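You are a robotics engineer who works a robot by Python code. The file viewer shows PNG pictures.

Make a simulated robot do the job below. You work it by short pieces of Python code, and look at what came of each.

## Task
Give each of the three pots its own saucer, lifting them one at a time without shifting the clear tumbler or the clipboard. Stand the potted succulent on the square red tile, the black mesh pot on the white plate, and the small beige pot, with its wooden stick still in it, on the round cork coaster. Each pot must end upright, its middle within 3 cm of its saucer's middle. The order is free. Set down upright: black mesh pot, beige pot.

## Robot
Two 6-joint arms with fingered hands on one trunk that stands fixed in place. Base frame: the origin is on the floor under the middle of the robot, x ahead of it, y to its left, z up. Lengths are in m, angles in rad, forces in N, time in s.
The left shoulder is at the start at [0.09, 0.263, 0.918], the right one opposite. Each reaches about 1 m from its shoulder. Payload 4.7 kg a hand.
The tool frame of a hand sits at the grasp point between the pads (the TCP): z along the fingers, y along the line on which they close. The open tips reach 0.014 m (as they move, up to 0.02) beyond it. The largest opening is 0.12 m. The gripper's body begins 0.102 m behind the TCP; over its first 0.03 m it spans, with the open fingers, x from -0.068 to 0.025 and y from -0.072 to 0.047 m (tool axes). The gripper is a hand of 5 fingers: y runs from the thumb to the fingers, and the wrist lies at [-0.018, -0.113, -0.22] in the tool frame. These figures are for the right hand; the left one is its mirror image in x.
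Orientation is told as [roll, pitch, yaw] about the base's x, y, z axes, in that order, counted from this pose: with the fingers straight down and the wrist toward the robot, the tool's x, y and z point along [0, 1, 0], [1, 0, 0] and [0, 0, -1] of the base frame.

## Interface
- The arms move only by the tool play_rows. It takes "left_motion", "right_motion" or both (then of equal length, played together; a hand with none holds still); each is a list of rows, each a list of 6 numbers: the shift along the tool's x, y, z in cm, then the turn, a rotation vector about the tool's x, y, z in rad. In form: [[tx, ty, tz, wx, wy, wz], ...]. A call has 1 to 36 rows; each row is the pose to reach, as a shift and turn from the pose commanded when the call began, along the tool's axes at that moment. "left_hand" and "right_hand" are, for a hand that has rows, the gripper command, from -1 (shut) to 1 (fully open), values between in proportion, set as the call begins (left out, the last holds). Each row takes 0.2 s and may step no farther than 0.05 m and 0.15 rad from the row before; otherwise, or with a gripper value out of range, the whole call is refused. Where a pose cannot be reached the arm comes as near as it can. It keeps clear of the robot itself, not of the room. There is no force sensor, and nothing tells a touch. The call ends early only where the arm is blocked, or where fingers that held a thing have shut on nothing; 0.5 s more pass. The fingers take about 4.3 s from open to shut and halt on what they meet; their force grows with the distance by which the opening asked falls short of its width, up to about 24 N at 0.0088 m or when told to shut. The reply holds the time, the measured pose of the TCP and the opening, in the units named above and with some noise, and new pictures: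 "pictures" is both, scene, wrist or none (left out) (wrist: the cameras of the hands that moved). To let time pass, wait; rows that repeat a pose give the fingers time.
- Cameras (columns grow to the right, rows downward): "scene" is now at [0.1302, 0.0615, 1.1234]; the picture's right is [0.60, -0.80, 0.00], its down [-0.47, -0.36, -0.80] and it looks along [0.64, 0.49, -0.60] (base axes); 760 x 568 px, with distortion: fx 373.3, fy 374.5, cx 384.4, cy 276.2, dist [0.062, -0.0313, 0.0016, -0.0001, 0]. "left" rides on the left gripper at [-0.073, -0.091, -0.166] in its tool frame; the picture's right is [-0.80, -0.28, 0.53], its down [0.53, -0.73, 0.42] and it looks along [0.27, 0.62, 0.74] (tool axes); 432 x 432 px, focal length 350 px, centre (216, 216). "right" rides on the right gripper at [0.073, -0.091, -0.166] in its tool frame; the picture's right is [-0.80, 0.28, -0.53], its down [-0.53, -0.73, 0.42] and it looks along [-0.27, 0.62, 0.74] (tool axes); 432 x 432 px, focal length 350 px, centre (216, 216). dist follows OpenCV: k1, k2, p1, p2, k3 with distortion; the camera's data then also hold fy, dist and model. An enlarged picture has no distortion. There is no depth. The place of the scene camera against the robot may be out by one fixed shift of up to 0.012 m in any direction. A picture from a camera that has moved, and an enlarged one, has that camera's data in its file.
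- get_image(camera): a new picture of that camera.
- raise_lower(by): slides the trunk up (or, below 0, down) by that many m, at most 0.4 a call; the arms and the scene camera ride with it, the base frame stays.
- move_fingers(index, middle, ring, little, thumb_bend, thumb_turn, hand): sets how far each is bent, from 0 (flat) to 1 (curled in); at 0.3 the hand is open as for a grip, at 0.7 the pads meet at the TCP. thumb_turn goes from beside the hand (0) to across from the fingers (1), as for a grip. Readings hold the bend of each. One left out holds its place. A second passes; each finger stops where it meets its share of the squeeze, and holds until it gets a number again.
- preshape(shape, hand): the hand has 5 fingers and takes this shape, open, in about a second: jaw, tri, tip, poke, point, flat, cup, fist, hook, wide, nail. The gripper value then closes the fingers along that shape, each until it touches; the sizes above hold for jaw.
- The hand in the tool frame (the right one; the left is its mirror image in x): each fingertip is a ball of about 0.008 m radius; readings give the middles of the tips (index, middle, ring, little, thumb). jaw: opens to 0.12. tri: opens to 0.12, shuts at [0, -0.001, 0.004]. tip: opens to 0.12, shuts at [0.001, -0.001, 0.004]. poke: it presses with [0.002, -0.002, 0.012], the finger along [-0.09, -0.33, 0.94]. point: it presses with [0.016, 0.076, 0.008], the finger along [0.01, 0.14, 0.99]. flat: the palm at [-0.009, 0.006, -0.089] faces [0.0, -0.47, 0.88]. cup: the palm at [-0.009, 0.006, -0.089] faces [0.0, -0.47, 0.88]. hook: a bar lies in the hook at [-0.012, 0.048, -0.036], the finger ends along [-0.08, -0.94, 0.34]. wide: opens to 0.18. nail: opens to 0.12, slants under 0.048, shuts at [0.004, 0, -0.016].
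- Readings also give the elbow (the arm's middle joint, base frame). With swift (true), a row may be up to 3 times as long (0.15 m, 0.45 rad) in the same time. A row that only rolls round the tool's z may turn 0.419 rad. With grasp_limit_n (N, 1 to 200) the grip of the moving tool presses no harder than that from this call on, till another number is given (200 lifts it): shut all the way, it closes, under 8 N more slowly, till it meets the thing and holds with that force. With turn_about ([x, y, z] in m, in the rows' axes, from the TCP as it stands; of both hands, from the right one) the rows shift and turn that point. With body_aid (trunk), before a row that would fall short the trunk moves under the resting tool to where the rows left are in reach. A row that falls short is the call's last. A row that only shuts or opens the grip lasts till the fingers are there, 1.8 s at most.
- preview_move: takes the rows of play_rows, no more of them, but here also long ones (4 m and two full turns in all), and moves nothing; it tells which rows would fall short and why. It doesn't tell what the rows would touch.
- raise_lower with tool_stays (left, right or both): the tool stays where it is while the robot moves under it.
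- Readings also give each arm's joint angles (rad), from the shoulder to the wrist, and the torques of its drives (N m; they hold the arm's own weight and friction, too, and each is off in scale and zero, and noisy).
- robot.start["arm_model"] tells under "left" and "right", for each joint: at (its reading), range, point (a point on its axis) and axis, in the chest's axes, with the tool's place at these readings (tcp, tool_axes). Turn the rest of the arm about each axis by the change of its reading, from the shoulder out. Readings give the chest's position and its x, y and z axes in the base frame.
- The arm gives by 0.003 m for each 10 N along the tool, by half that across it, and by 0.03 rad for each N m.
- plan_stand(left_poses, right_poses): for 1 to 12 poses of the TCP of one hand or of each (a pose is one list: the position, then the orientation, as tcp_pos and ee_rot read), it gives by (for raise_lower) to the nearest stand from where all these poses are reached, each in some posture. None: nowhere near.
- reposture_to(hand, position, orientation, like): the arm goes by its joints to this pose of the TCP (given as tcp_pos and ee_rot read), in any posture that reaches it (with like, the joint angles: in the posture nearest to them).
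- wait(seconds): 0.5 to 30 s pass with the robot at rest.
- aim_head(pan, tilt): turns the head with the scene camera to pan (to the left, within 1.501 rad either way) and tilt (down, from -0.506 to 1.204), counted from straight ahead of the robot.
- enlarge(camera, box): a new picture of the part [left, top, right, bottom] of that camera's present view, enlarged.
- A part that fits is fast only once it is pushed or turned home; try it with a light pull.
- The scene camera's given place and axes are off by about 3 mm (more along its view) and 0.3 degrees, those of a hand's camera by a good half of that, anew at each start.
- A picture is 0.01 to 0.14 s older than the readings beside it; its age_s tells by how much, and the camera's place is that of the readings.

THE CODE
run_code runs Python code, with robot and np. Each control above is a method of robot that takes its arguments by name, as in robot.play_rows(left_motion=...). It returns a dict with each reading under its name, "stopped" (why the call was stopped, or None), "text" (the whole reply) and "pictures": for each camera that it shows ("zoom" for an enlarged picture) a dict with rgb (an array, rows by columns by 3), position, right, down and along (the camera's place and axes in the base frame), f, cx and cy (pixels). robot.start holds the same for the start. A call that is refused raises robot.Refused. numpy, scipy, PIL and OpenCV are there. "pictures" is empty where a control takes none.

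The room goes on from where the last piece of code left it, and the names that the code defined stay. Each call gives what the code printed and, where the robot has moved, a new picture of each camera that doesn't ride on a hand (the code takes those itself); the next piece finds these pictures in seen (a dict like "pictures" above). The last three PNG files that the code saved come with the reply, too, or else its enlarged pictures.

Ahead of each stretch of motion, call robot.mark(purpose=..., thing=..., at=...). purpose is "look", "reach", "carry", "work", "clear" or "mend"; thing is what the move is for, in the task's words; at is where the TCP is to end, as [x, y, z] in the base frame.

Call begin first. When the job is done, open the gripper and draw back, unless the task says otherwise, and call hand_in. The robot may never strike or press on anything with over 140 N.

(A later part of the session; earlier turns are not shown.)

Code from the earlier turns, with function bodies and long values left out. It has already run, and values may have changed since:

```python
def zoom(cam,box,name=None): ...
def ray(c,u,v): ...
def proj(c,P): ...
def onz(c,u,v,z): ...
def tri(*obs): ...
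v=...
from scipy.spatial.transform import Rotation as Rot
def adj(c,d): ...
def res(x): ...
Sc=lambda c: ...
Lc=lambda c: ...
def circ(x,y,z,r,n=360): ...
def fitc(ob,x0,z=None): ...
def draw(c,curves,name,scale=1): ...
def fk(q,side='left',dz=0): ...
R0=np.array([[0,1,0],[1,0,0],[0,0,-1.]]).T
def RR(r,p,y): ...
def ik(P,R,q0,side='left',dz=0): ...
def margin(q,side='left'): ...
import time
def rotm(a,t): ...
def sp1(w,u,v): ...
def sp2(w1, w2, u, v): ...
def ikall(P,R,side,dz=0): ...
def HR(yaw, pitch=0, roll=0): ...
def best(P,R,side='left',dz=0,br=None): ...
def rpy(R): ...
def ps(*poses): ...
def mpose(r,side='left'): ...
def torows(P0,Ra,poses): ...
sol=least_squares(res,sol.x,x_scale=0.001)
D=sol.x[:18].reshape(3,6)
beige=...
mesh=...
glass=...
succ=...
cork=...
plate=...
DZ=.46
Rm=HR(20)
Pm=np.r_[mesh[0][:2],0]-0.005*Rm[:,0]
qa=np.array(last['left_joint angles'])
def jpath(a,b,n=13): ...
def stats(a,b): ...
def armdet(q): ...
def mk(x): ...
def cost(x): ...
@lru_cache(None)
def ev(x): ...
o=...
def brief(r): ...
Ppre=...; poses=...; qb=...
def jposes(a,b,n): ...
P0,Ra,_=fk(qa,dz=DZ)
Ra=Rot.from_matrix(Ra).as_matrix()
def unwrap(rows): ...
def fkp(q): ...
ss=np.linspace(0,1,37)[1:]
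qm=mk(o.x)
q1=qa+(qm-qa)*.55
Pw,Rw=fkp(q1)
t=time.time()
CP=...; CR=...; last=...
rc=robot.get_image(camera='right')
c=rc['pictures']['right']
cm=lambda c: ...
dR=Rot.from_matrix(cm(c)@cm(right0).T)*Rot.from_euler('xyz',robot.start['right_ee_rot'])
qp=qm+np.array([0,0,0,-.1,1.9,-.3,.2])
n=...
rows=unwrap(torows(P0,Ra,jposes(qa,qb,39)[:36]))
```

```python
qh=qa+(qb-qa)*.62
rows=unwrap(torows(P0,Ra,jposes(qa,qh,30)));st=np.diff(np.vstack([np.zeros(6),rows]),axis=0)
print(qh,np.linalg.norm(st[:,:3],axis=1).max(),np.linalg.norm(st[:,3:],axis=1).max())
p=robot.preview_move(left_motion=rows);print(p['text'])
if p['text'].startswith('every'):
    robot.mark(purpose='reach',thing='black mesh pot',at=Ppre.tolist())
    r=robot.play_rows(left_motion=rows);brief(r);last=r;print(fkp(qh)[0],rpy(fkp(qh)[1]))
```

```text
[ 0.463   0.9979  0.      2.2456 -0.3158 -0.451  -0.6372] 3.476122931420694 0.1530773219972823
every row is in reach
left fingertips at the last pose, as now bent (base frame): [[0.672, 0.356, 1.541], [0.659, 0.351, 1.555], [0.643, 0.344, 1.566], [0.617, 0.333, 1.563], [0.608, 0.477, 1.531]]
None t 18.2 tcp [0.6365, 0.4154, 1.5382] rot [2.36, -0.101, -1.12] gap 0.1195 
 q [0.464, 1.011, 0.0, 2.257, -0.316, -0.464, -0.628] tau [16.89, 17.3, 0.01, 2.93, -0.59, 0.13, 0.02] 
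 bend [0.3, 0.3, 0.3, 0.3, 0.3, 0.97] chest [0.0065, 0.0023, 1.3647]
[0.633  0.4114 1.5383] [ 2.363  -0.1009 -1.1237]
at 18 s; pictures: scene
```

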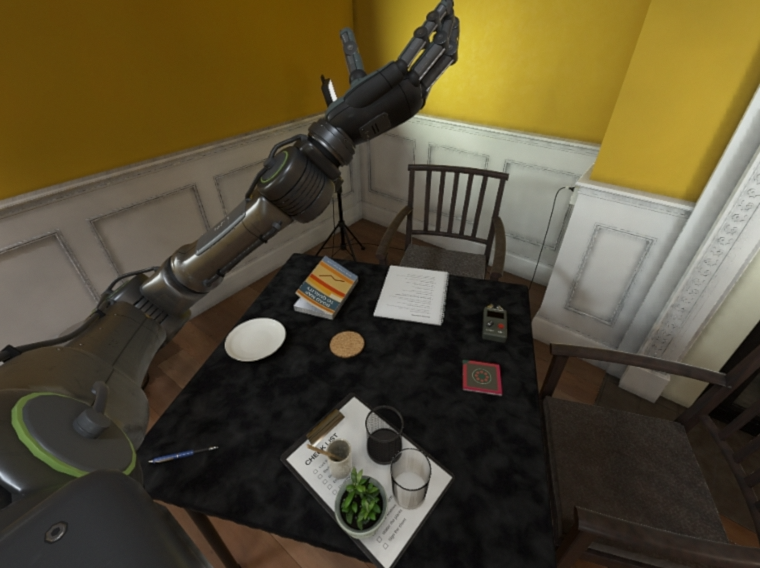

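```python
HZ=zoom('scene',[300,0,500,150],'hz');HZr=last
def tips(row):
    p=robot.preview_move(left_motion=[row]);return np.array([v for k,v in p.items() if 'fingertips' in k][0])
def cmdpose():
    t0=tips([0]*6);A=[]
    for i in range(3):
        row=[0]*6;row[i]=200;A.append((tips(row)-t0).mean(0)/2)
    U,_,Vt=np.linalg.svd(np.array(A).T);R=U@Vt
    return (t0-np.array(last['left_fingertips'])@R.T).mean(0),R
t=time.time();CP,CR=cmdpose();print(CP,rpy(CR),time.time()-t)
def play(poses,hand=None,check=True,**kw):
    global CP,CR,last
    rows=unwrap(torows(CP,CR,poses))
    if check:
        p=robot.preview_move(left_motion=rows)
        if not p['text'].startswith('every'): raise RuntimeError(p['text'])
    if hand is not None: kw['left_hand']=float(hand)
    r=robot.play_rows(left_motion=rows,**kw);last=r;brief(r)
    if r['stopped']:
        CP,CR=cmdpose();raise RuntimeError(r['stopped'])
    CP,CR=np.array(poses[-1][0]),poses[-1][1];print(' cmd',CP,rpy(CR));return r
Ppre=Pm+[0,0,.915];qb=best(Ppre,Rm,dz=DZ,br=-1)[1];qh=best(CP,CR,dz=DZ,br=-1)[1]
n=24;v=np.minimum(1,np.minimum(np.arange(1,n+1)/2.5,np.arange(n,0,-1)/4));ss=np.cumsum(v)/v.sum()
poses=[fkp(qh+(qb-qh)*s) for s in ss];poses[-1]=(Ppre,Rm)
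r=play(poses)
W1=robot.get_image(camera='left')['pictures']['left'];draw(W1,[circ(*q[0],n=60) for q in(beige,mesh,glass,succ)],'w1',2)
```

```text
Traceback (most recent call last):
  File "code34", line 10, in <module>
    t=time.time();CP,CR=cmdpose();print(CP,rpy(CR),time.time()-t)
                        ~~~~~~~^^
  File "code34", line 7, in cmdpose
    row=[0]*6;row[i]=200;A.append((tips(row)-t0).mean(0)/2)
                                   ~~~~^^^^^
  File "code34", line 3, in tips
    p=robot.preview_move(left_motion=[row]);return np.array([v for k,v in p.items() if 'fingertips' in k][0])
Refused: 200 is not a number from -150 to 150
at 18 s; pictures: scene, hz.png
```

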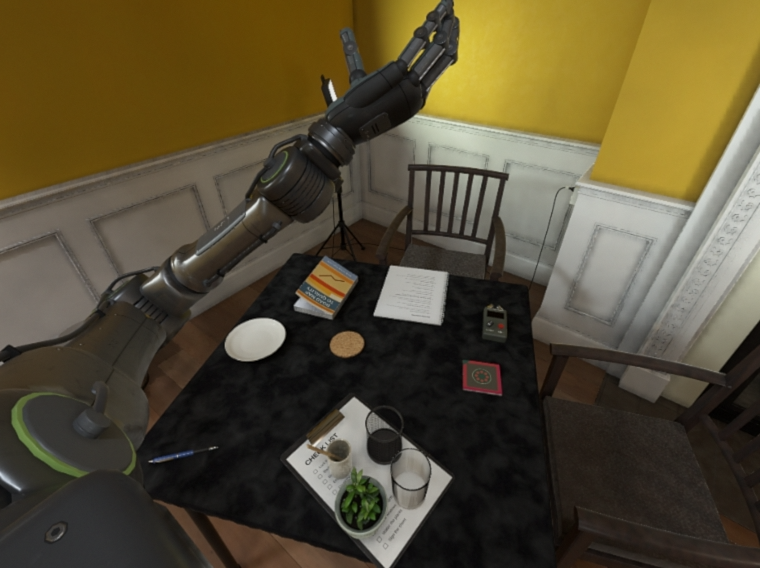

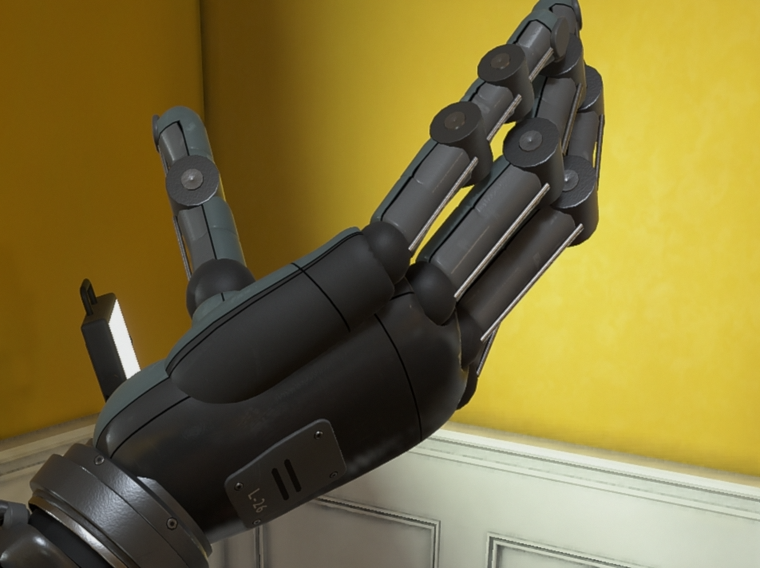

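```python
def cmdpose():
    t0=tips([0]*6);A=[]
    for i in range(3):
        row=[0]*6;row[i]=150;A.append((tips(row)-t0).mean(0)/1.5)
    U,_,Vt=np.linalg.svd(np.array(A).T);R=U@Vt
    return (t0-np.array(last['left_fingertips'])@R.T).mean(0),R
t=time.time();CP,CR=cmdpose();print(CP,rpy(CR),time.time()-t)
def play(poses,hand=None,check=True,**kw):
    global CP,CR,last
    rows=unwrap(torows(CP,CR,poses))
    if check:
        p=robot.preview_move(left_motion=rows)
        if not p['text'].startswith('every'): raise RuntimeError(p['text'])
    if hand is not None: kw['left_hand']=float(hand)
    r=robot.play_rows(left_motion=rows,**kw);last=r;brief(r)
    if r['stopped']:
        CP,CR=cmdpose();raise RuntimeError(r['stopped'])
    CP,CR=np.array(poses[-1][0]),poses[-1][1];print(' cmd',CP,rpy(CR));return r
assert np.linalg.norm(CP-last['left_tcp_pos'])<.008
Ppre=Pm+[0,0,.915];qb=best(Ppre,Rm,dz=DZ,br=-1)[1];qh=best(CP,CR,dz=DZ,br=-1)[1]
n=24;v=np.minimum(1,np.minimum(np.arange(1,n+1)/2.5,np.arange(n,0,-1)/4));ss=np.cumsum(v)/v.sum()
poses=[fkp(qh+(qb-qh)*s) for s in ss];poses[-1]=(Ppre,Rm)
robot.mark(purpose='reach',thing='black mesh pot',at=Ppre.tolist())
r=play(poses)
W1=robot.get_image(camera='left')['pictures']['left'];draw(W1,[circ(*q[0],n=60) for q in(beige,mesh,glass,succ)],'w1',2)
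```

```text
[0.6355 0.4137 1.5362] [ 2.3618 -0.0991 -1.1228] 3.0236291885375977
None t 23.7 tcp [0.5025, 0.3334, 0.9151] rot [0.001, 0.0, 0.35] gap 0.1195 
 q [0.045, 0.19, 0.0, 2.258, -0.056, -1.696, 0.389] tau [10.55, 4.42, 0.05, 8.63, -0.4, 1.24, -0.02] 
 bend [0.3, 0.3, 0.3, 0.3, 0.3, 0.97] chest [0.0051, 0.0016, 1.3633]
 cmd [0.5039 0.3332 0.915 ] [0.     0.     0.3491]
at 24 s; pictures: scene, w1.png
```

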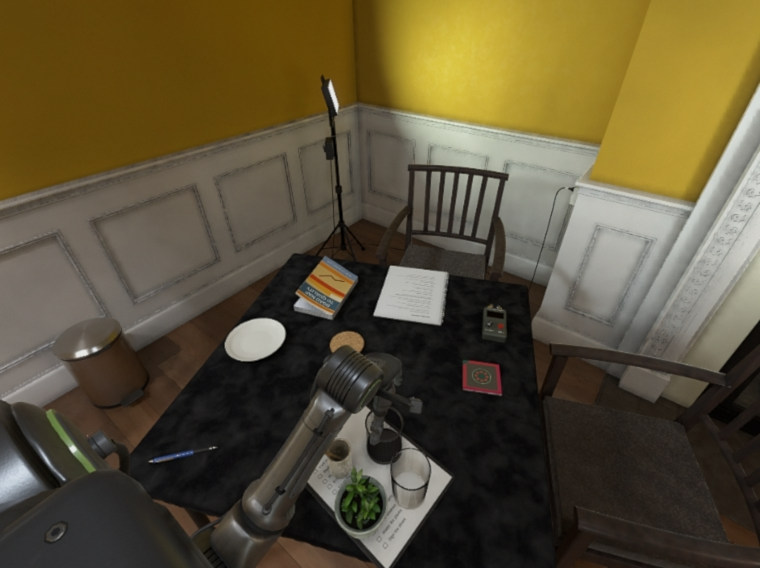

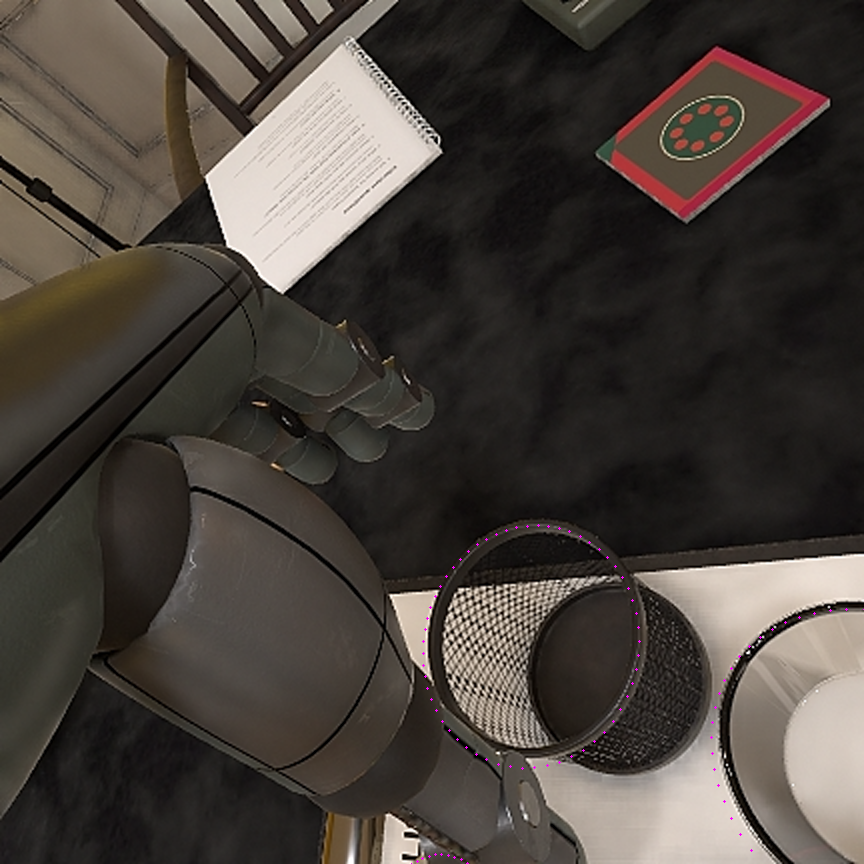

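```python
from scipy.spatial.transform import Slerp
def ease(n,a=2,b=3):
    v=np.minimum(1,np.minimum(np.arange(1,n+1)/a,np.arange(n,0,-1)/b));return np.cumsum(v)/v.sum()
def line(P,R,n,a=2,b=3):
    sl=Slerp([0,1],Rot.from_matrix([CR,R]));return [(CP+(np.array(P)-CP)*s,sl(min(1,s)).as_matrix()) for s in ease(n,a,b)]
def Wc(c,r=None):
    Rt=mpose(r or last)[1]@R0.T;return adj(c,np.r_[Rt@D[1,:3],Rt@D[1,3:]])
def wrist(): return Wc(robot.get_image(camera='left')['pictures']['left'])
W1c=Wc(W1)
print(fitc([(W1c,[(214,322),(270,259.5),(323.5,318),(235,275),(300,269)])],mesh[0],z=mesh[0][2]))
print(proj(W1c,sol.x[20:35].reshape(-1,3))*2+.5)
gv=lambda w:w/.06-1
Pg=Pm+[0.002,0,.830]
robot.mark(purpose='reach',thing='black mesh pot',at=Pg.tolist())
r=play(line(Pg,Rm,6),hand=gv(.106))
W2=wrist();draw(W2,[circ(*q[0],n=60) for q in(mesh,glass)],'w2',2)
r=play([(CP,CR)],hand=gv(.066),grasp_limit_n=12);print(r['left_fingertips'])
W3=wrist();draw(W3,[circ(*q[0],n=60) for q in(mesh,glass)],'w3',2)
z=zoom('scene',[300,380,460,500],'z')
```

```text
(array([0.5042, 0.3361, 0.8543, 0.0414]), np.float64(0.00020757620189371107))
[[700.4868 131.2566]
 [594.6488 155.4814]
 [716.3565  49.8489]
 [828.8518 102.5067]
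 [683.1537 222.7263]]
None t 26.1 tcp [0.5055, 0.3337, 0.8307] rot [0.001, 0.0, 0.35] gap 0.1061 
 q [-0.047, 0.129, 0.0, 2.066, -0.099, -1.412, 0.367] tau [9.53, 3.84, 0.04, 9.76, -0.35, 1.37, 0.04] 
 bend [0.35, 0.35, 0.35, 0.36, 0.35, 0.98] chest [0.005, 0.0014, 1.3633]
 cmd [0.5059 0.3332 0.83  ] [0.     0.     0.3491]
None t 27.6 tcp [0.5058, 0.3339, 0.8307] rot [0.001, 0.0, 0.35] gap 0.0722 
 q [-0.045, 0.131, 0.0, 2.065, -0.099, -1.412, 0.367] tau [8.78, 2.99, 0.03, 10.26, -0.39, 1.37, -0.01] 
 bend [0.46, 0.45, 0.5, 0.5, 0.46, 0.99] chest [0.0049, 0.0015, 1.3633]
 cmd [0.5059 0.3332 0.83  ] [0.     0.     0.3491]
[[-0.0066, 0.0435, 0.0055], [0.0123, 0.046, 0.0051], [0.0318, 0.0386, 0.0001], [0.0508, 0.0411, -0.0146], [-0.0007, -0.0461, 0.0039]]
at 28 s; pictures: scene, w2.png, w3.png, z.png
```

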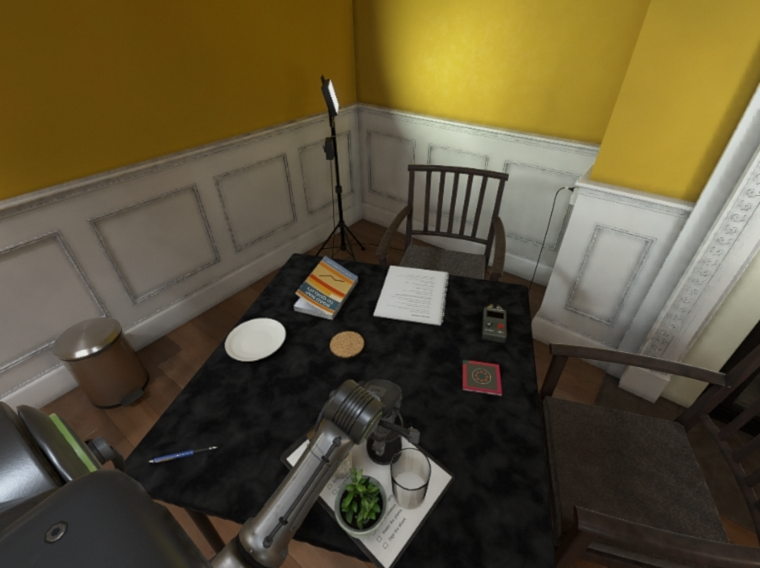

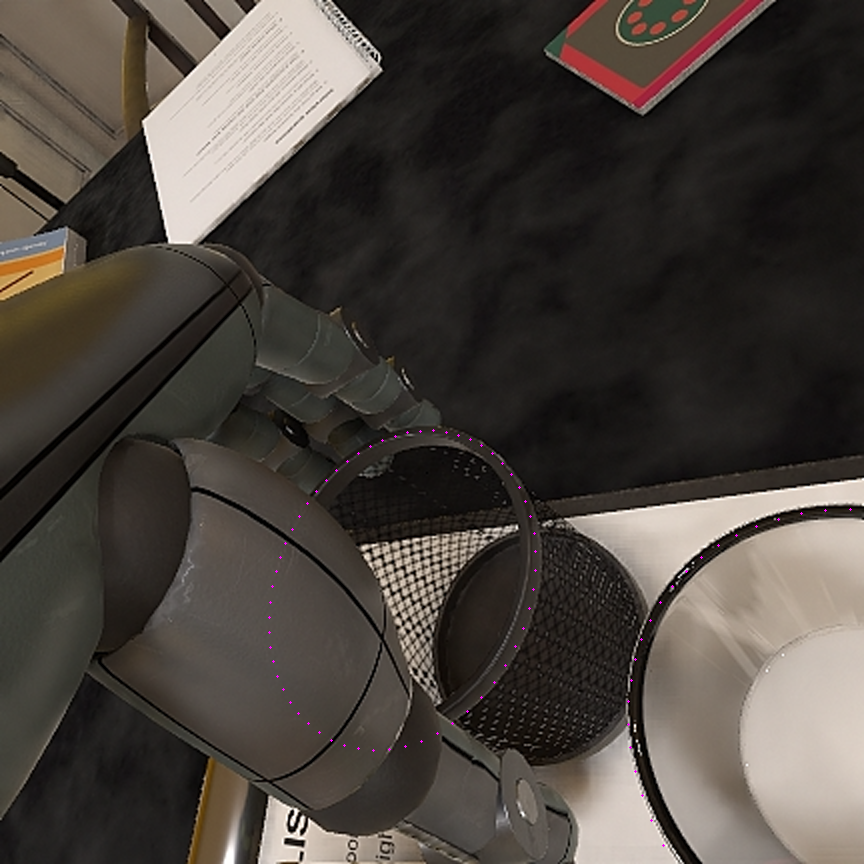

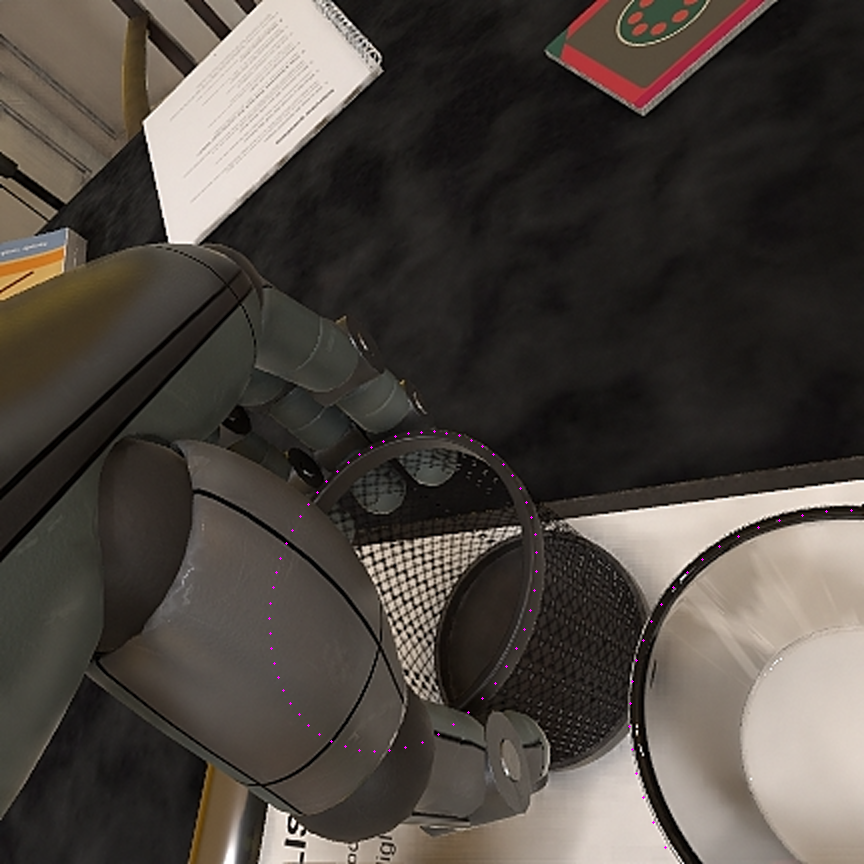

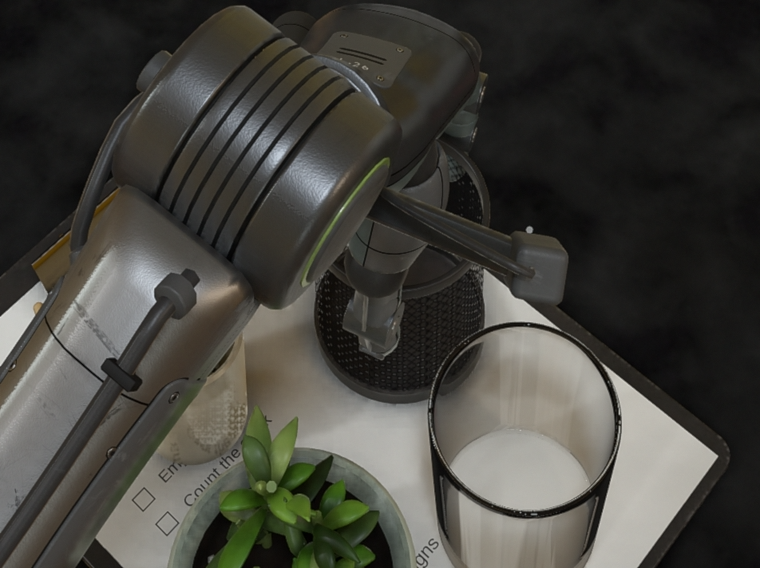

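```python
from scipy.interpolate import BSpline
def curve(ctrl,R1,n,a=4,b=5,r0=.08,r1=.92):
    c=np.vstack([CP]+[np.array(x,float) for x in ctrl]);k=min(3,len(c)-1)
    kn=np.r_[[0]*k,np.linspace(0,1,len(c)-k+1),[1]*k];X=BSpline(kn,c,k)(np.linspace(0,1,600))
    L=np.r_[0,np.cumsum(np.linalg.norm(np.diff(X,axis=0),axis=1))];L/=L[-1]
    sl=Slerp([0,1],Rot.from_matrix([CR,R1]));out=[]
    for s in ease(n,a,b):
        u=np.clip((s-r0)/(r1-r0),0,1);u=u*u*(3-2*u)
        out.append((np.array([np.interp(s,L,X[:,i]) for i in range(3)]),sl(u).as_matrix()))
    return out
Rp=HR(45);PLc=np.array([.532,.8378,0]);Pp=PLc-.004*Rp[:,0]+.001*Rp[:,1]
poses=curve([CP+[0,0,.04],CP+[.012,.005,.085],[.55,.55,.925],Pp+[0,0,.92],Pp+[0,0,.88],Pp+[0,0,.848]],Rp,22,5,6,.15)
for P,R in poses[:7]:print(P)
robot.mark(purpose='carry',thing='black mesh pot',at=(Pp+[0,0,.831]).tolist())
r=play(poses);print(r['left_fingertips'])
W4=wrist();Pt,Rt=mpose(last);pc=Pt+.004*Rt[:,0]-.001*Rt[:,1]
cs=[circ(*plate[0],n=90),circ(*PLc[:2],.759,.0415,n=30),circ(pc[0],pc[1],pc[2]+.0236,.0411,60),circ(pc[0],pc[1],pc[2]-.0727,.0411,60)]
draw(W4,cs,'w4',2);z=zoom('scene',[195,275,315,365]);draw(Sc(z),cs,'z')
```

```text
[0.506  0.3333 0.8369]
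[0.5065 0.3337 0.8507]
[0.5087 0.3367 0.871 ]
[0.5144 0.3505 0.8936]
[0.5221 0.3806 0.908 ]
[0.5282 0.4139 0.9147]
[0.533  0.4478 0.9183]
None t 33.2 tcp [0.5359, 0.8364, 0.846] rot [0.003, -0.001, 0.787] gap 0.0715 
 q [0.143, 0.984, 0.0, 1.059, 0.663, -0.838, 0.546] tau [12.27, 28.86, 0.1, 6.28, -0.41, 1.21, 0.01] 
 bend [0.46, 0.46, 0.51, 0.51, 0.46, 0.99] chest [0.0064, 0.0044, 1.3656]
 cmd [0.5355 0.8357 0.848 ] [0.     0.     0.7854]
[[-0.0066, 0.0435, 0.0055], [0.0131, 0.045, 0.0046], [0.0317, 0.0379, 0.0007], [0.0506, 0.0399, -0.0148], [-0.0007, -0.0461, 0.0039]]
at 33 s; pictures: scene, w4.png, z.png
```

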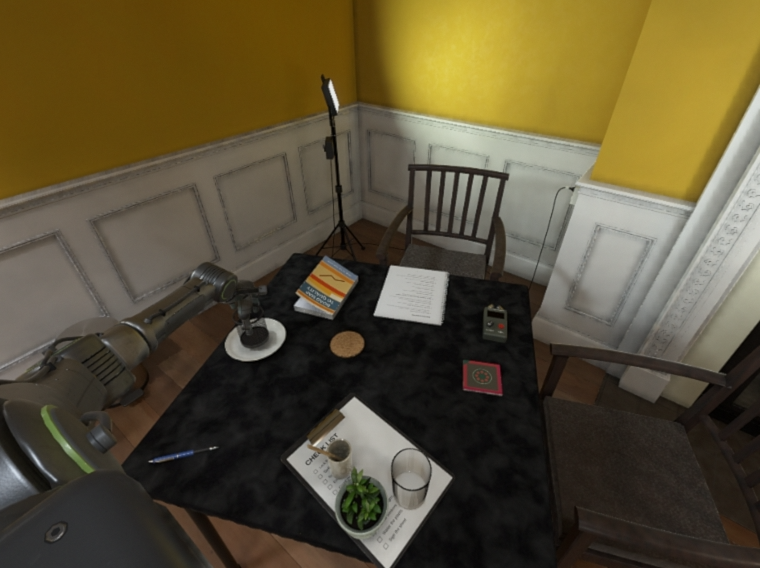

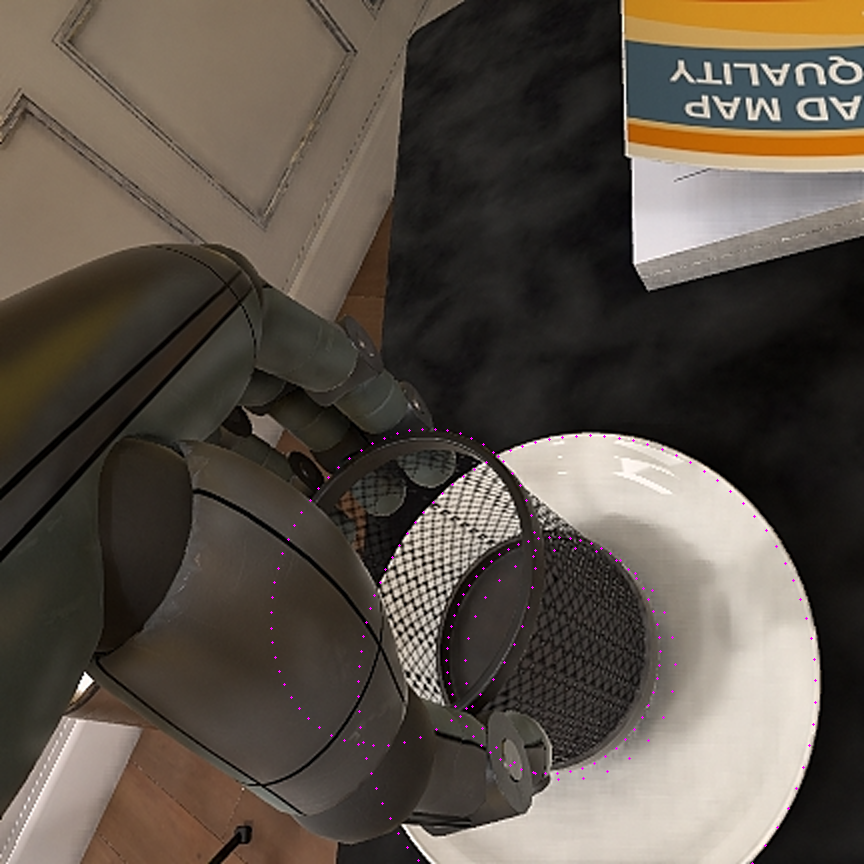

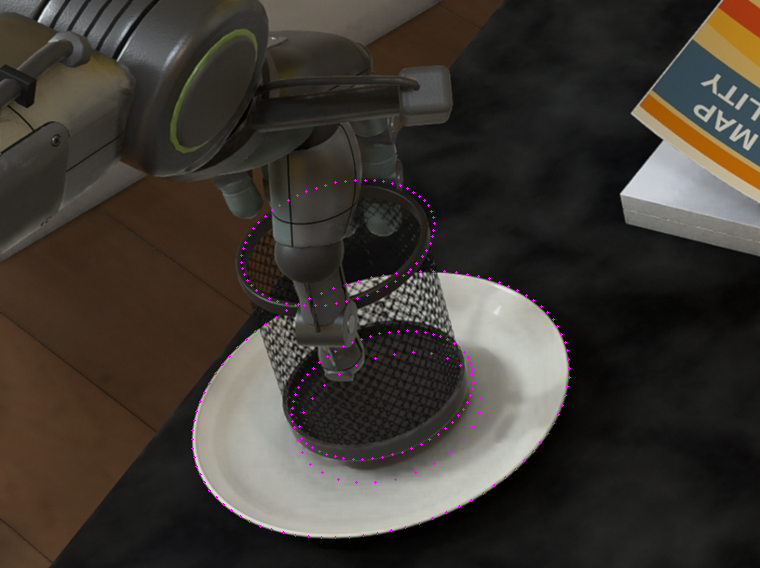

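```python
Pd=Pp-.002*Rp[:,0]+[0,0,.8315]
robot.mark(purpose='carry',thing='black mesh pot',at=Pd.tolist())
r=play(line(Pd,Rp,5,1,4))
W5=wrist();draw(W5,[],'w5',2);z=zoom('scene',[195,275,315,365]);draw(Sc(z),cs[:2],'z')
```

```text
None t 34.5 tcp [0.5377, 0.8338, 0.833] rot [0.004, -0.002, 0.784] gap 0.0716 
 q [0.155, 0.96, 0.0, 1.025, 0.649, -0.813, 0.532] tau [11.84, 26.19, 0.17, 5.24, -0.48, 1.12, -0.03] 
 bend [0.46, 0.46, 0.51, 0.51, 0.46, 1.0] chest [0.0062, 0.004, 1.3656]
 cmd [0.5369 0.8343 0.8315] [0.     0.     0.7854]
at 35 s; pictures: scene, w5.png, z.png
```

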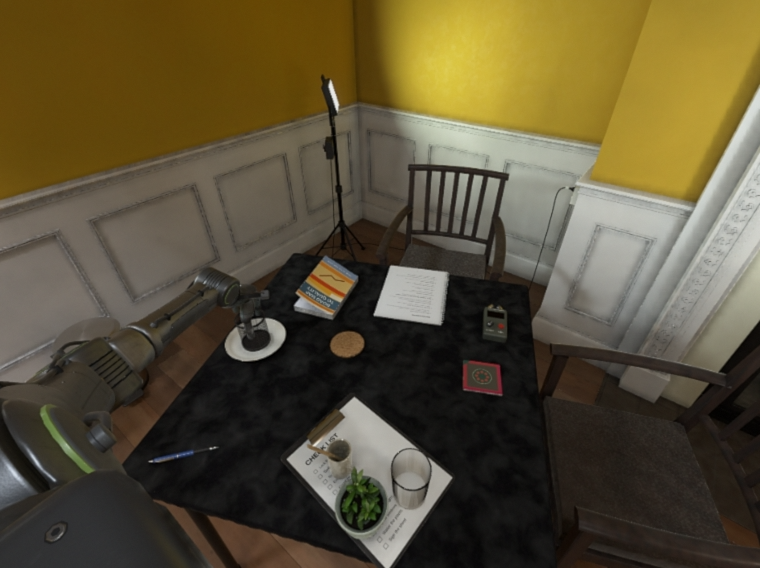

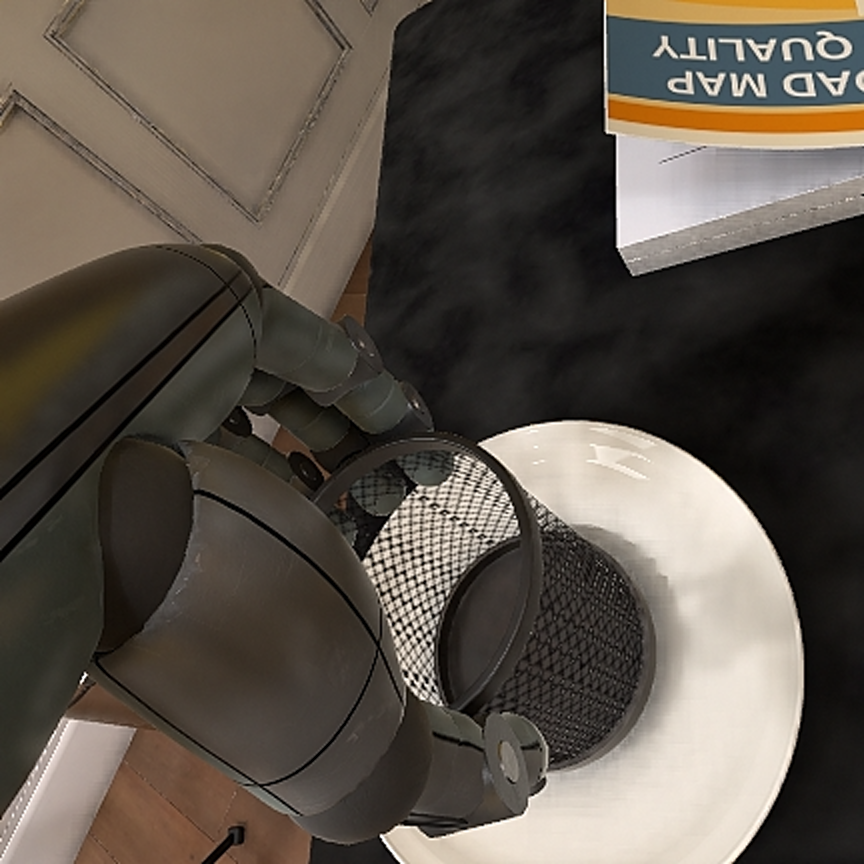

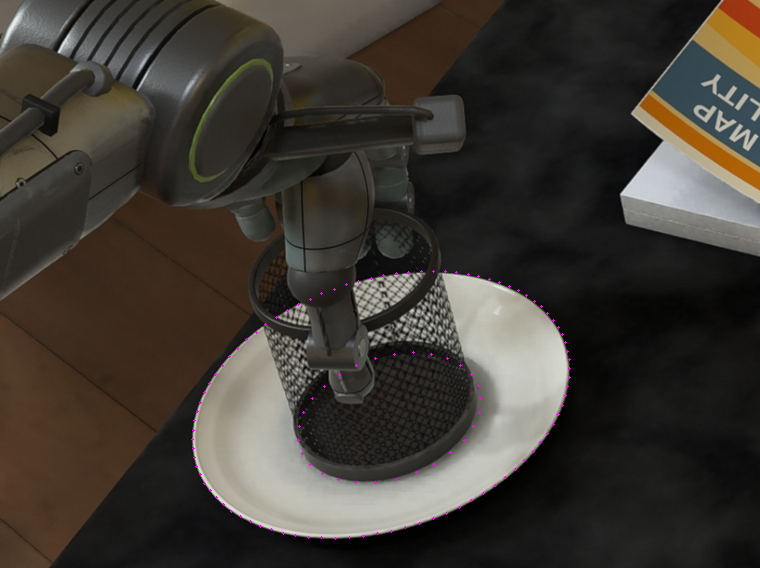

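```python
def intool(c,r):
    P,R=mpose(r);c=dict(c);c['position']=R.T@(c['position']-P)
    for k in('right','down','along'):c[k]=R.T@c[k]
    return c
hz=intool(Sc(HZ),HZr);wt=intool(W5,last);zt_=intool(Sc(z),last)
print('tips',proj(hz,np.array(HZr['left_fingertips'])))
print('open IP',tri((hz,197,180),(wt,243,410)),'MCP',tri((hz,220,292),(wt,185,370)))
print('closed MCP',tri((zt_,325,283),(wt,180,384)),'IP',tri((zt_,335,352),(wt,238,388)),'thenar',tri((zt_,320,215),(wt,135,325)))
def onx(c,u,v,x):
    o_,d=ray(c,u,v);return o_+d*(x-o_[0])/d[0]
print(hz['position'])
for uv in((100,420),(135,375),(165,362),(195,325),(260,280),(355,230)): print(uv,onx(hz,*uv,.045),onx(hz,*uv,.02))
for uv in((382,250),(462,140),(510,75),(548,30)): print('little',onx(hz,*uv,.053))
```

```text
tips [[561.2483 114.3019]
 [562.145   65.1664]
 [557.0422  29.68  ]
 [546.7153  44.9716]
 [184.6609 141.2412]]
open IP (array([ 0.0019, -0.062 , -0.0156]), [0.0007, 0.0007]) MCP (array([-0.0023, -0.0512, -0.0583]), [0.0006, 0.0006])
closed MCP (array([-0.0007, -0.0549, -0.0612]), [0.0004, 0.0004]) IP (array([ 0.0026, -0.0526, -0.0177]), [0.0025, 0.0025]) thenar (array([-0.0014, -0.0376, -0.0823]), [0.0018, 0.0018])
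[ 0.4513  0.1076 -0.396 ]
(100, 420) [ 0.045  -0.0726 -0.1357] [ 0.02   -0.0837 -0.1197]
(135, 375) [ 0.045  -0.0619 -0.1206] [ 0.02   -0.0723 -0.1037]
(165, 362) [ 0.045  -0.0519 -0.1167] [ 0.02   -0.0618 -0.0996]
(195, 325) [ 0.045  -0.0427 -0.1044] [ 0.02   -0.052  -0.0864]
(260, 280) [ 0.045  -0.0219 -0.0902] [ 0.02   -0.0299 -0.0714]
(355, 230) [ 0.045   0.0085 -0.0754] [ 0.02    0.0024 -0.0557]
little [ 0.053   0.0195 -0.0895]
little [ 0.053   0.0426 -0.0541]
little [ 0.053   0.0565 -0.0332]
little [ 0.053   0.0676 -0.0189]
at 35 s; pictures: none, as the robot has not moved
```

```python
def chain(pts,n=5):
    pts=np.array(pts,float);return np.vstack([np.linspace(a,b,n) for a,b in zip(pts[:-1],pts[1:])])
def handpts(w):
    h=w/2+.008;k=(.12-w)/.12
    S=[chain([(0,-h-.001,.003,.009),(0,-.064+.03*k,-.017,.0125),(0,-.053,-.06,.015),(0,-.04,-.085,.021),(0,-.03,-.115,.022)])]
    for x,dz in((-.007,0),(.013,0),(.033,-.004)):
        S.append(chain([(x,h,.005+dz,.009),(x,.07-.04*k,-.015+dz,.01),(x,.066-.018*k,-.042+dz,.0115),(x,.03,-.092,.014)]))
    S.append(chain([(.051,h,-.018,.009),(.053,.057-.03*k,-.033,.01),(.053,.043-.01*k,-.054,.011),(.053,.02,-.089,.012)]))
    for x in(.03,.05): S.append(chain([(x,.014,-.09,.017),(x,-.014,-.105,.017),(x,-.033,-.118,.017),(x,-.06,-.145,.017)]))
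    return np.vstack(S)
def cyl(X,c,z0=.758):
    dr=np.hypot(X[:,0]-c[0],X[:,1]-c[1])-c[3];dz=X[:,2]-c[2]
    return np.where((dr>0)&(dz>0),np.hypot(dr,dz),np.maximum(dr,dz))
stick=np.linspace([.36,.4145,.8895],[.392,.3965,.8275],12)
leaves=np.array([[.4016,.3131,.857],[.3822,.324,.86],[.3576,.3161,.852],[.3364,.2997,.839],[.392,.2682,.855],[.3729,.2579,.859],[.371,.279,.868],[.361,.2415,.838],[.3654,.248,.85],[.4004,.335,.841],[.3735,.3034,.858],[.35,.265,.862]])
def clear(P,R,w):
    H=handpts(w);X=P+H[:,:3]@R.T;rr=H[:,3]
    d={n:(cyl(X,c[0])-rr).min() for n,c in(('beige',beige),('succ',succ),('glass',glass))}
    d['mesh']=(cyl(X,[.532,.838,.857,.042])-rr).min()
    for n,Q in(('stick',stick),('leaf',leaves)): d[n]=(np.linalg.norm(X[:,None]-Q[None],axis=2).min(1)-rr-.004).min()
    return {k:int(round(v*1000)) for k,v in d.items()}
for y in(10,20,30):
  for ro in(0,10):
    R=HR(y,0,ro);P=np.r_[beige[0][:2],.812]-.003*HR(y)[:,0];m,q=best(P+[0,0,.04],R,dz=DZ,br=-1);print(y,ro,clear(P,R,.076),round(m,2),np.round(q,2))
Rb=HR(20,0,8);Pb=np.r_[beige[0][:2],0]+[.001,-.0005,0]-.003*HR(20)[:,0]
poses=curve([CP+[0,0,.04],CP+[0,0,.10],[.50,.60,.94],Pb+[.045,.02,.925],Pb+[.01,.0,.885],Pb+[0,0,.855]],Rb,20,4,6,.15)
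for P,R in poses: print(P,clear(P,R,.10),round(best(P,R,dz=DZ,br=-1)[0],2))
print(robot.preview_move(left_motion=torows(CP,CR,poses+[(Pb+[0,0,.812],Rb)]))['text'])
```

```text
10 0 {'beige': 12, 'succ': 25, 'glass': 93, 'mesh': 352, 'stick': 14, 'leaf': 37} 0.26 [-0.26  0.4   0.    2.26  0.2  -1.35  0.35]
10 10 {'beige': 12, 'succ': 23, 'glass': 82, 'mesh': 358, 'stick': 23, 'leaf': 26} 0.24 [-0.23  0.25  0.    2.28 -0.03 -1.44  0.18]
20 0 {'beige': 12, 'succ': 17, 'glass': 102, 'mesh': 349, 'stick': 15, 'leaf': 28} 0.24 [-0.25  0.32  0.    2.27  0.05 -1.42  0.46]
20 10 {'beige': 12, 'succ': 14, 'glass': 90, 'mesh': 354, 'stick': 23, 'leaf': 18} 0.24 [-0.21  0.18  0.    2.27 -0.18 -1.5   0.28]
30 0 {'beige': 12, 'succ': 9, 'glass': 96, 'mesh': 348, 'stick': 10, 'leaf': 19} 0.24 [-0.23  0.24  0.    2.27 -0.09 -1.49  0.56]
30 10 {'beige': 12, 'succ': 6, 'glass': 84, 'mesh': 353, 'stick': 22, 'leaf': 10} 0.26 [-0.18  0.11  0.    2.25 -0.32 -1.57  0.38]
[0.5369 0.8342 0.8405] {'beige': 378, 'succ': 461, 'glass': 499, 'mesh': 4, 'stick': 386, 'leaf': 451} 0.96
[0.5369 0.8337 0.8585] {'beige': 379, 'succ': 462, 'glass': 499, 'mesh': 7, 'stick': 385, 'leaf': 451} 1.02
[0.5361 0.8289 0.8849] {'beige': 379, 'succ': 461, 'glass': 497, 'mesh': 17, 'stick': 380, 'leaf': 449} 1.1
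[0.5326 0.8067 0.912 ] {'beige': 362, 'succ': 444, 'glass': 478, 'mesh': 41, 'stick': 360, 'leaf': 432} 1.02
[0.5274 0.7736 0.9248] {'beige': 333, 'succ': 414, 'glass': 448, 'mesh': 54, 'stick': 329, 'leaf': 401} 0.95
[0.5218 0.7387 0.931 ] {'beige': 301, 'succ': 383, 'glass': 415, 'mesh': 62, 'stick': 297, 'leaf': 369} 0.89
[0.516  0.7034 0.9343] {'beige': 270, 'succ': 350, 'glass': 383, 'mesh': 74, 'stick': 264, 'leaf': 336} 0.82
[0.51   0.6679 0.9358] {'beige': 239, 'succ': 318, 'glass': 350, 'mesh': 94, 'stick': 231, 'leaf': 303} 0.72
[0.5038 0.6325 0.9363] {'beige': 209, 'succ': 287, 'glass': 318, 'mesh': 122, 'stick': 199, 'leaf': 271} 0.63
[0.4973 0.5972 0.9359] {'beige': 180, 'succ': 256, 'glass': 287, 'mesh': 152, 'stick': 167, 'leaf': 239} 0.54
[0.4904 0.5619 0.9348] {'beige': 153, 'succ': 225, 'glass': 256, 'mesh': 183, 'stick': 135, 'leaf': 208} 0.46
[0.4829 0.5268 0.9329] {'beige': 127, 'succ': 195, 'glass': 226, 'mesh': 215, 'stick': 105, 'leaf': 177} 0.38
[0.4746 0.4919 0.9296] {'beige': 105, 'succ': 165, 'glass': 196, 'mesh': 247, 'stick': 76, 'leaf': 146} 0.32
[0.4649 0.4577 0.9243] {'beige': 88, 'succ': 136, 'glass': 167, 'mesh': 279, 'stick': 50, 'leaf': 116} 0.26
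[0.4527 0.4251 0.9155] {'beige': 76, 'succ': 107, 'glass': 140, 'mesh': 310, 'stick': 32, 'leaf': 84} 0.22
[0.4393 0.4018 0.9026] {'beige': 63, 'succ': 82, 'glass': 121, 'mesh': 332, 'stick': 27, 'leaf': 57} 0.19
[0.427  0.389  0.8866] {'beige': 49, 'succ': 61, 'glass': 112, 'mesh': 343, 'stick': 29, 'leaf': 39} 0.2
[0.4185 0.3843 0.8716] {'beige': 40, 'succ': 45, 'glass': 109, 'mesh': 347, 'stick': 31, 'leaf': 32} 0.21
[0.4138 0.3831 0.8606] {'beige': 34, 'succ': 36, 'glass': 107, 'mesh': 348, 'stick': 33, 'leaf': 30} 0.23
[0.4118 0.383  0.855 ] {'beige': 31, 'succ': 31, 'glass': 106, 'mesh': 348, 'stick': 33, 'leaf': 29} 0.24
every row is in reach
left fingertips at the last pose, as now bent (base frame): [[0.456, 0.392, 0.806], [0.45, 0.411, 0.808], [0.437, 0.426, 0.816], [0.434, 0.441, 0.833], [0.369, 0.368, 0.808]]
at 35 s; pictures: scene
```

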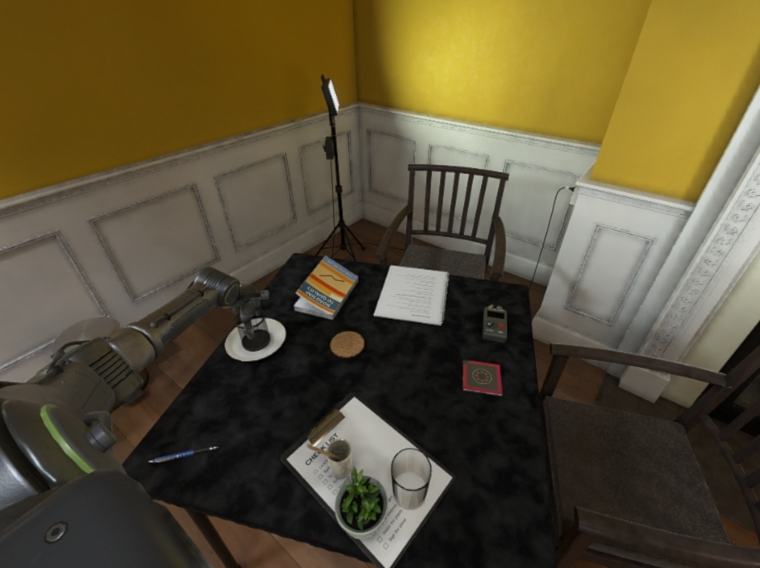

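```python
robot.mark(purpose='clear',thing='black mesh pot',at=CP.tolist())
r=play([(CP,CR)],hand=gv(.106),check=False)
assert r['left_finger_gap']>.1
Rb=HR(13,0,8);Pb=np.r_[beige[0][:2],0]+[.001,-.0007,0]-.003*HR(13)[:,0]
poses=curve([CP+[0,0,.04],CP+[0,0,.10],[.50,.60,.94],Pb+[.045,.02,.925],Pb+[.01,.0,.885],Pb+[0,0,.855]],Rb,20,4,6,.15)
print({k:min(clear(P,R,.106)[k] for P,R in poses) for k in('mesh','stick','leaf','beige')})
robot.mark(purpose='reach',thing='small beige pot',at=(Pb+[0,0,.812]).tolist())
r=play(poses)
W6=wrist();cs=[circ(*q[0],n=60) for q in(beige,glass,succ,cork)]+[stick]
draw(W6,cs,'w6',2);z=zoom('scene',[195,275,315,365]);draw(Sc(z),[circ(*plate[0],n=60),circ(*PLc[:2],.76,.0415,n=30),circ(*PLc[:2],.8565,.0415,n=30)],'z')
```

```text
None t 36.1 tcp [0.5371, 0.8337, 0.8325] rot [0.004, 0.0, 0.786] gap 0.1066 
 q [0.155, 0.96, 0.0, 1.023, 0.648, -0.813, 0.532] tau [12.55, 27.89, 0.0, 5.91, -0.46, 1.24, 0.05] 
 bend [0.35, 0.35, 0.35, 0.35, 0.34, 0.98] chest [0.0063, 0.0041, 1.3656]
 cmd [0.5369 0.8343 0.8315] [0.     0.     0.7854]
{'mesh': 5, 'stick': 20, 'leaf': 37, 'beige': 34}
None t 41.1 tcp [0.4115, 0.3825, 0.8547] rot [0.139, 0.001, 0.228] gap 0.1066 
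 q [-0.234, 0.246, 0.0, 2.293, -0.037, -1.459, 0.237] tau [4.4, 6.21, 0.31, 9.59, -0.47, 1.37, 0.05] 
 bend [0.35, 0.35, 0.35, 0.35, 0.34, 0.98] chest [0.0045, 0.0014, 1.3656]
 cmd [0.4114 0.3827 0.855 ] [0.1396 0.     0.2269]
at 41 s; pictures: scene, w6.png, z.png
```

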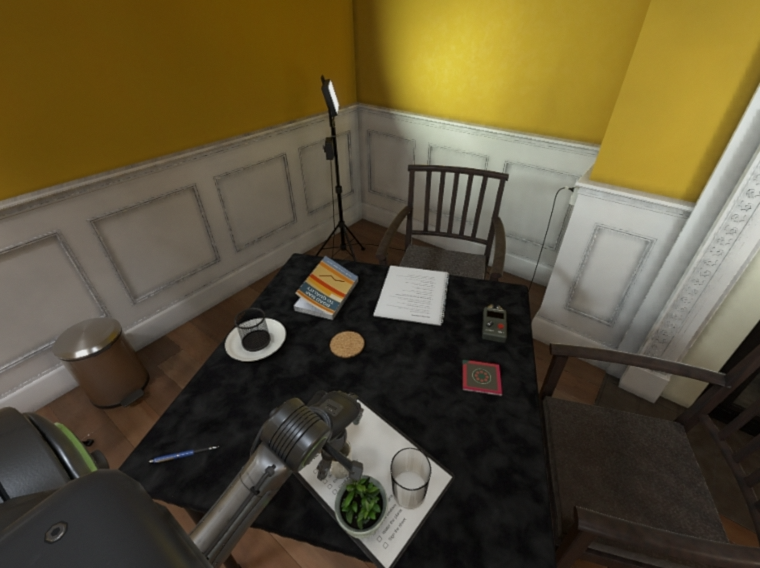

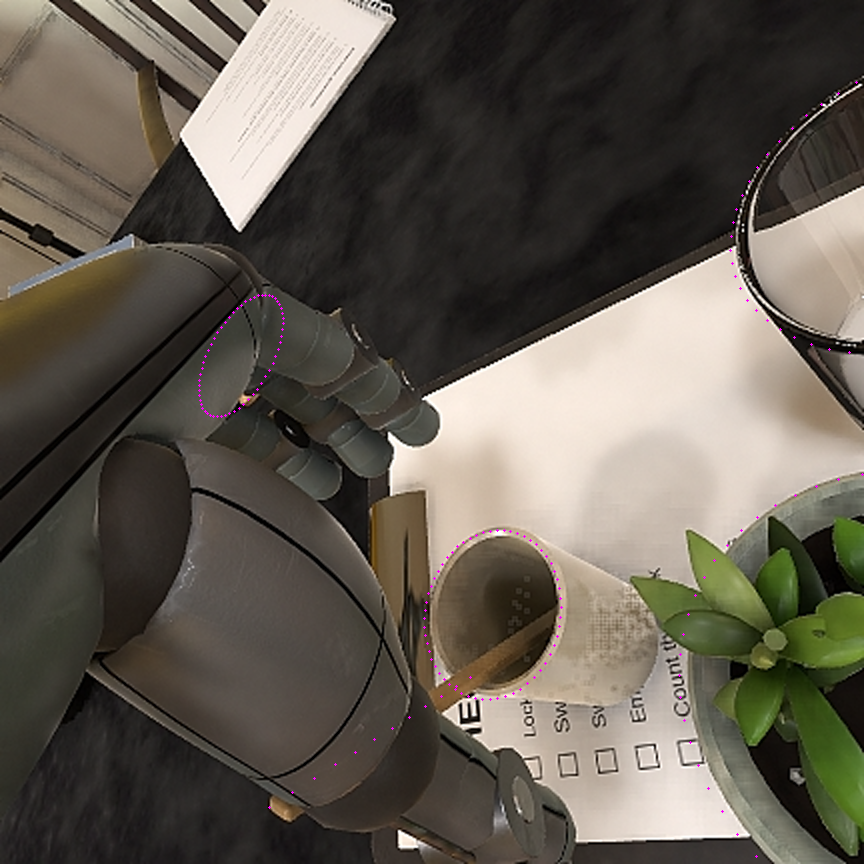

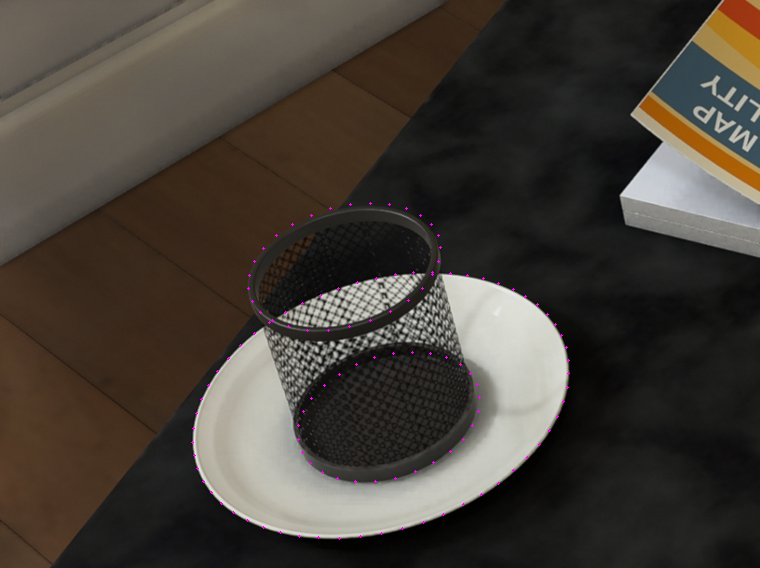

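```python
f=fitc([(W6,[(215,302),(249,263),(283,305),(246,348.5)])],beige[0],z=beige[0][2]);print(f)
Pg=np.r_[f[0][:2],.812]-.003*HR(13)[:,0];print(Pg,clear(Pg,Rb,.078))
robot.mark(purpose='reach',thing='small beige pot',at=Pg.tolist())
r=play(line(Pg,Rb,5),hand=gv(.078))
W7=wrist();draw(W7,cs,'w7',2)
r=play([(CP,CR)],hand=gv(.036),grasp_limit_n=12,check=False);print(r['left_fingertips']);gb=r
W8=wrist();draw(W8,cs,'w8',2)
z=zoom('scene',[270,400,430,520],'z')
```

```text
(array([0.41  , 0.3841, 0.8275, 0.0259]), np.float64(0.0001841183759128326))
[0.4107 0.3812 0.812 ] {'beige': 13, 'succ': 18, 'glass': 85, 'mesh': 357, 'stick': 23, 'leaf': 24}
None t 42.8 tcp [0.4107, 0.3814, 0.8121] rot [0.139, 0.001, 0.226] gap 0.0783 
 q [-0.269, 0.204, 0.0, 2.183, -0.063, -1.314, 0.216] tau [2.9, 4.61, 0.05, 10.14, -0.53, 1.4, 0.0] 
 bend [0.44, 0.44, 0.44, 0.44, 0.44, 0.99] chest [0.0044, 0.0014, 1.3656]
 cmd [0.4107 0.3812 0.812 ] [0.1396 0.     0.2269]
None t 44.4 tcp [0.4106, 0.3815, 0.8119] rot [0.139, 0.001, 0.228] gap 0.0436 
 q [-0.269, 0.204, 0.0, 2.183, -0.063, -1.312, 0.216] tau [3.07, 4.91, 0.28, 10.78, -0.51, 1.33, -0.01] 
 bend [0.57, 0.56, 0.6, 0.6, 0.55, 1.0] chest [0.0045, 0.0015, 1.3656]
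 cmd [0.4107 0.3812 0.812 ] [0.1396 0.     0.2269]
[[-0.0073, 0.0288, 0.0055], [0.013, 0.0298, 0.0049], [0.0321, 0.0242, 0.0003], [0.0502, 0.0268, -0.0133], [0.0, -0.032, 0.0028]]
at 44 s; pictures: scene, w7.png, w8.png, z.png
```

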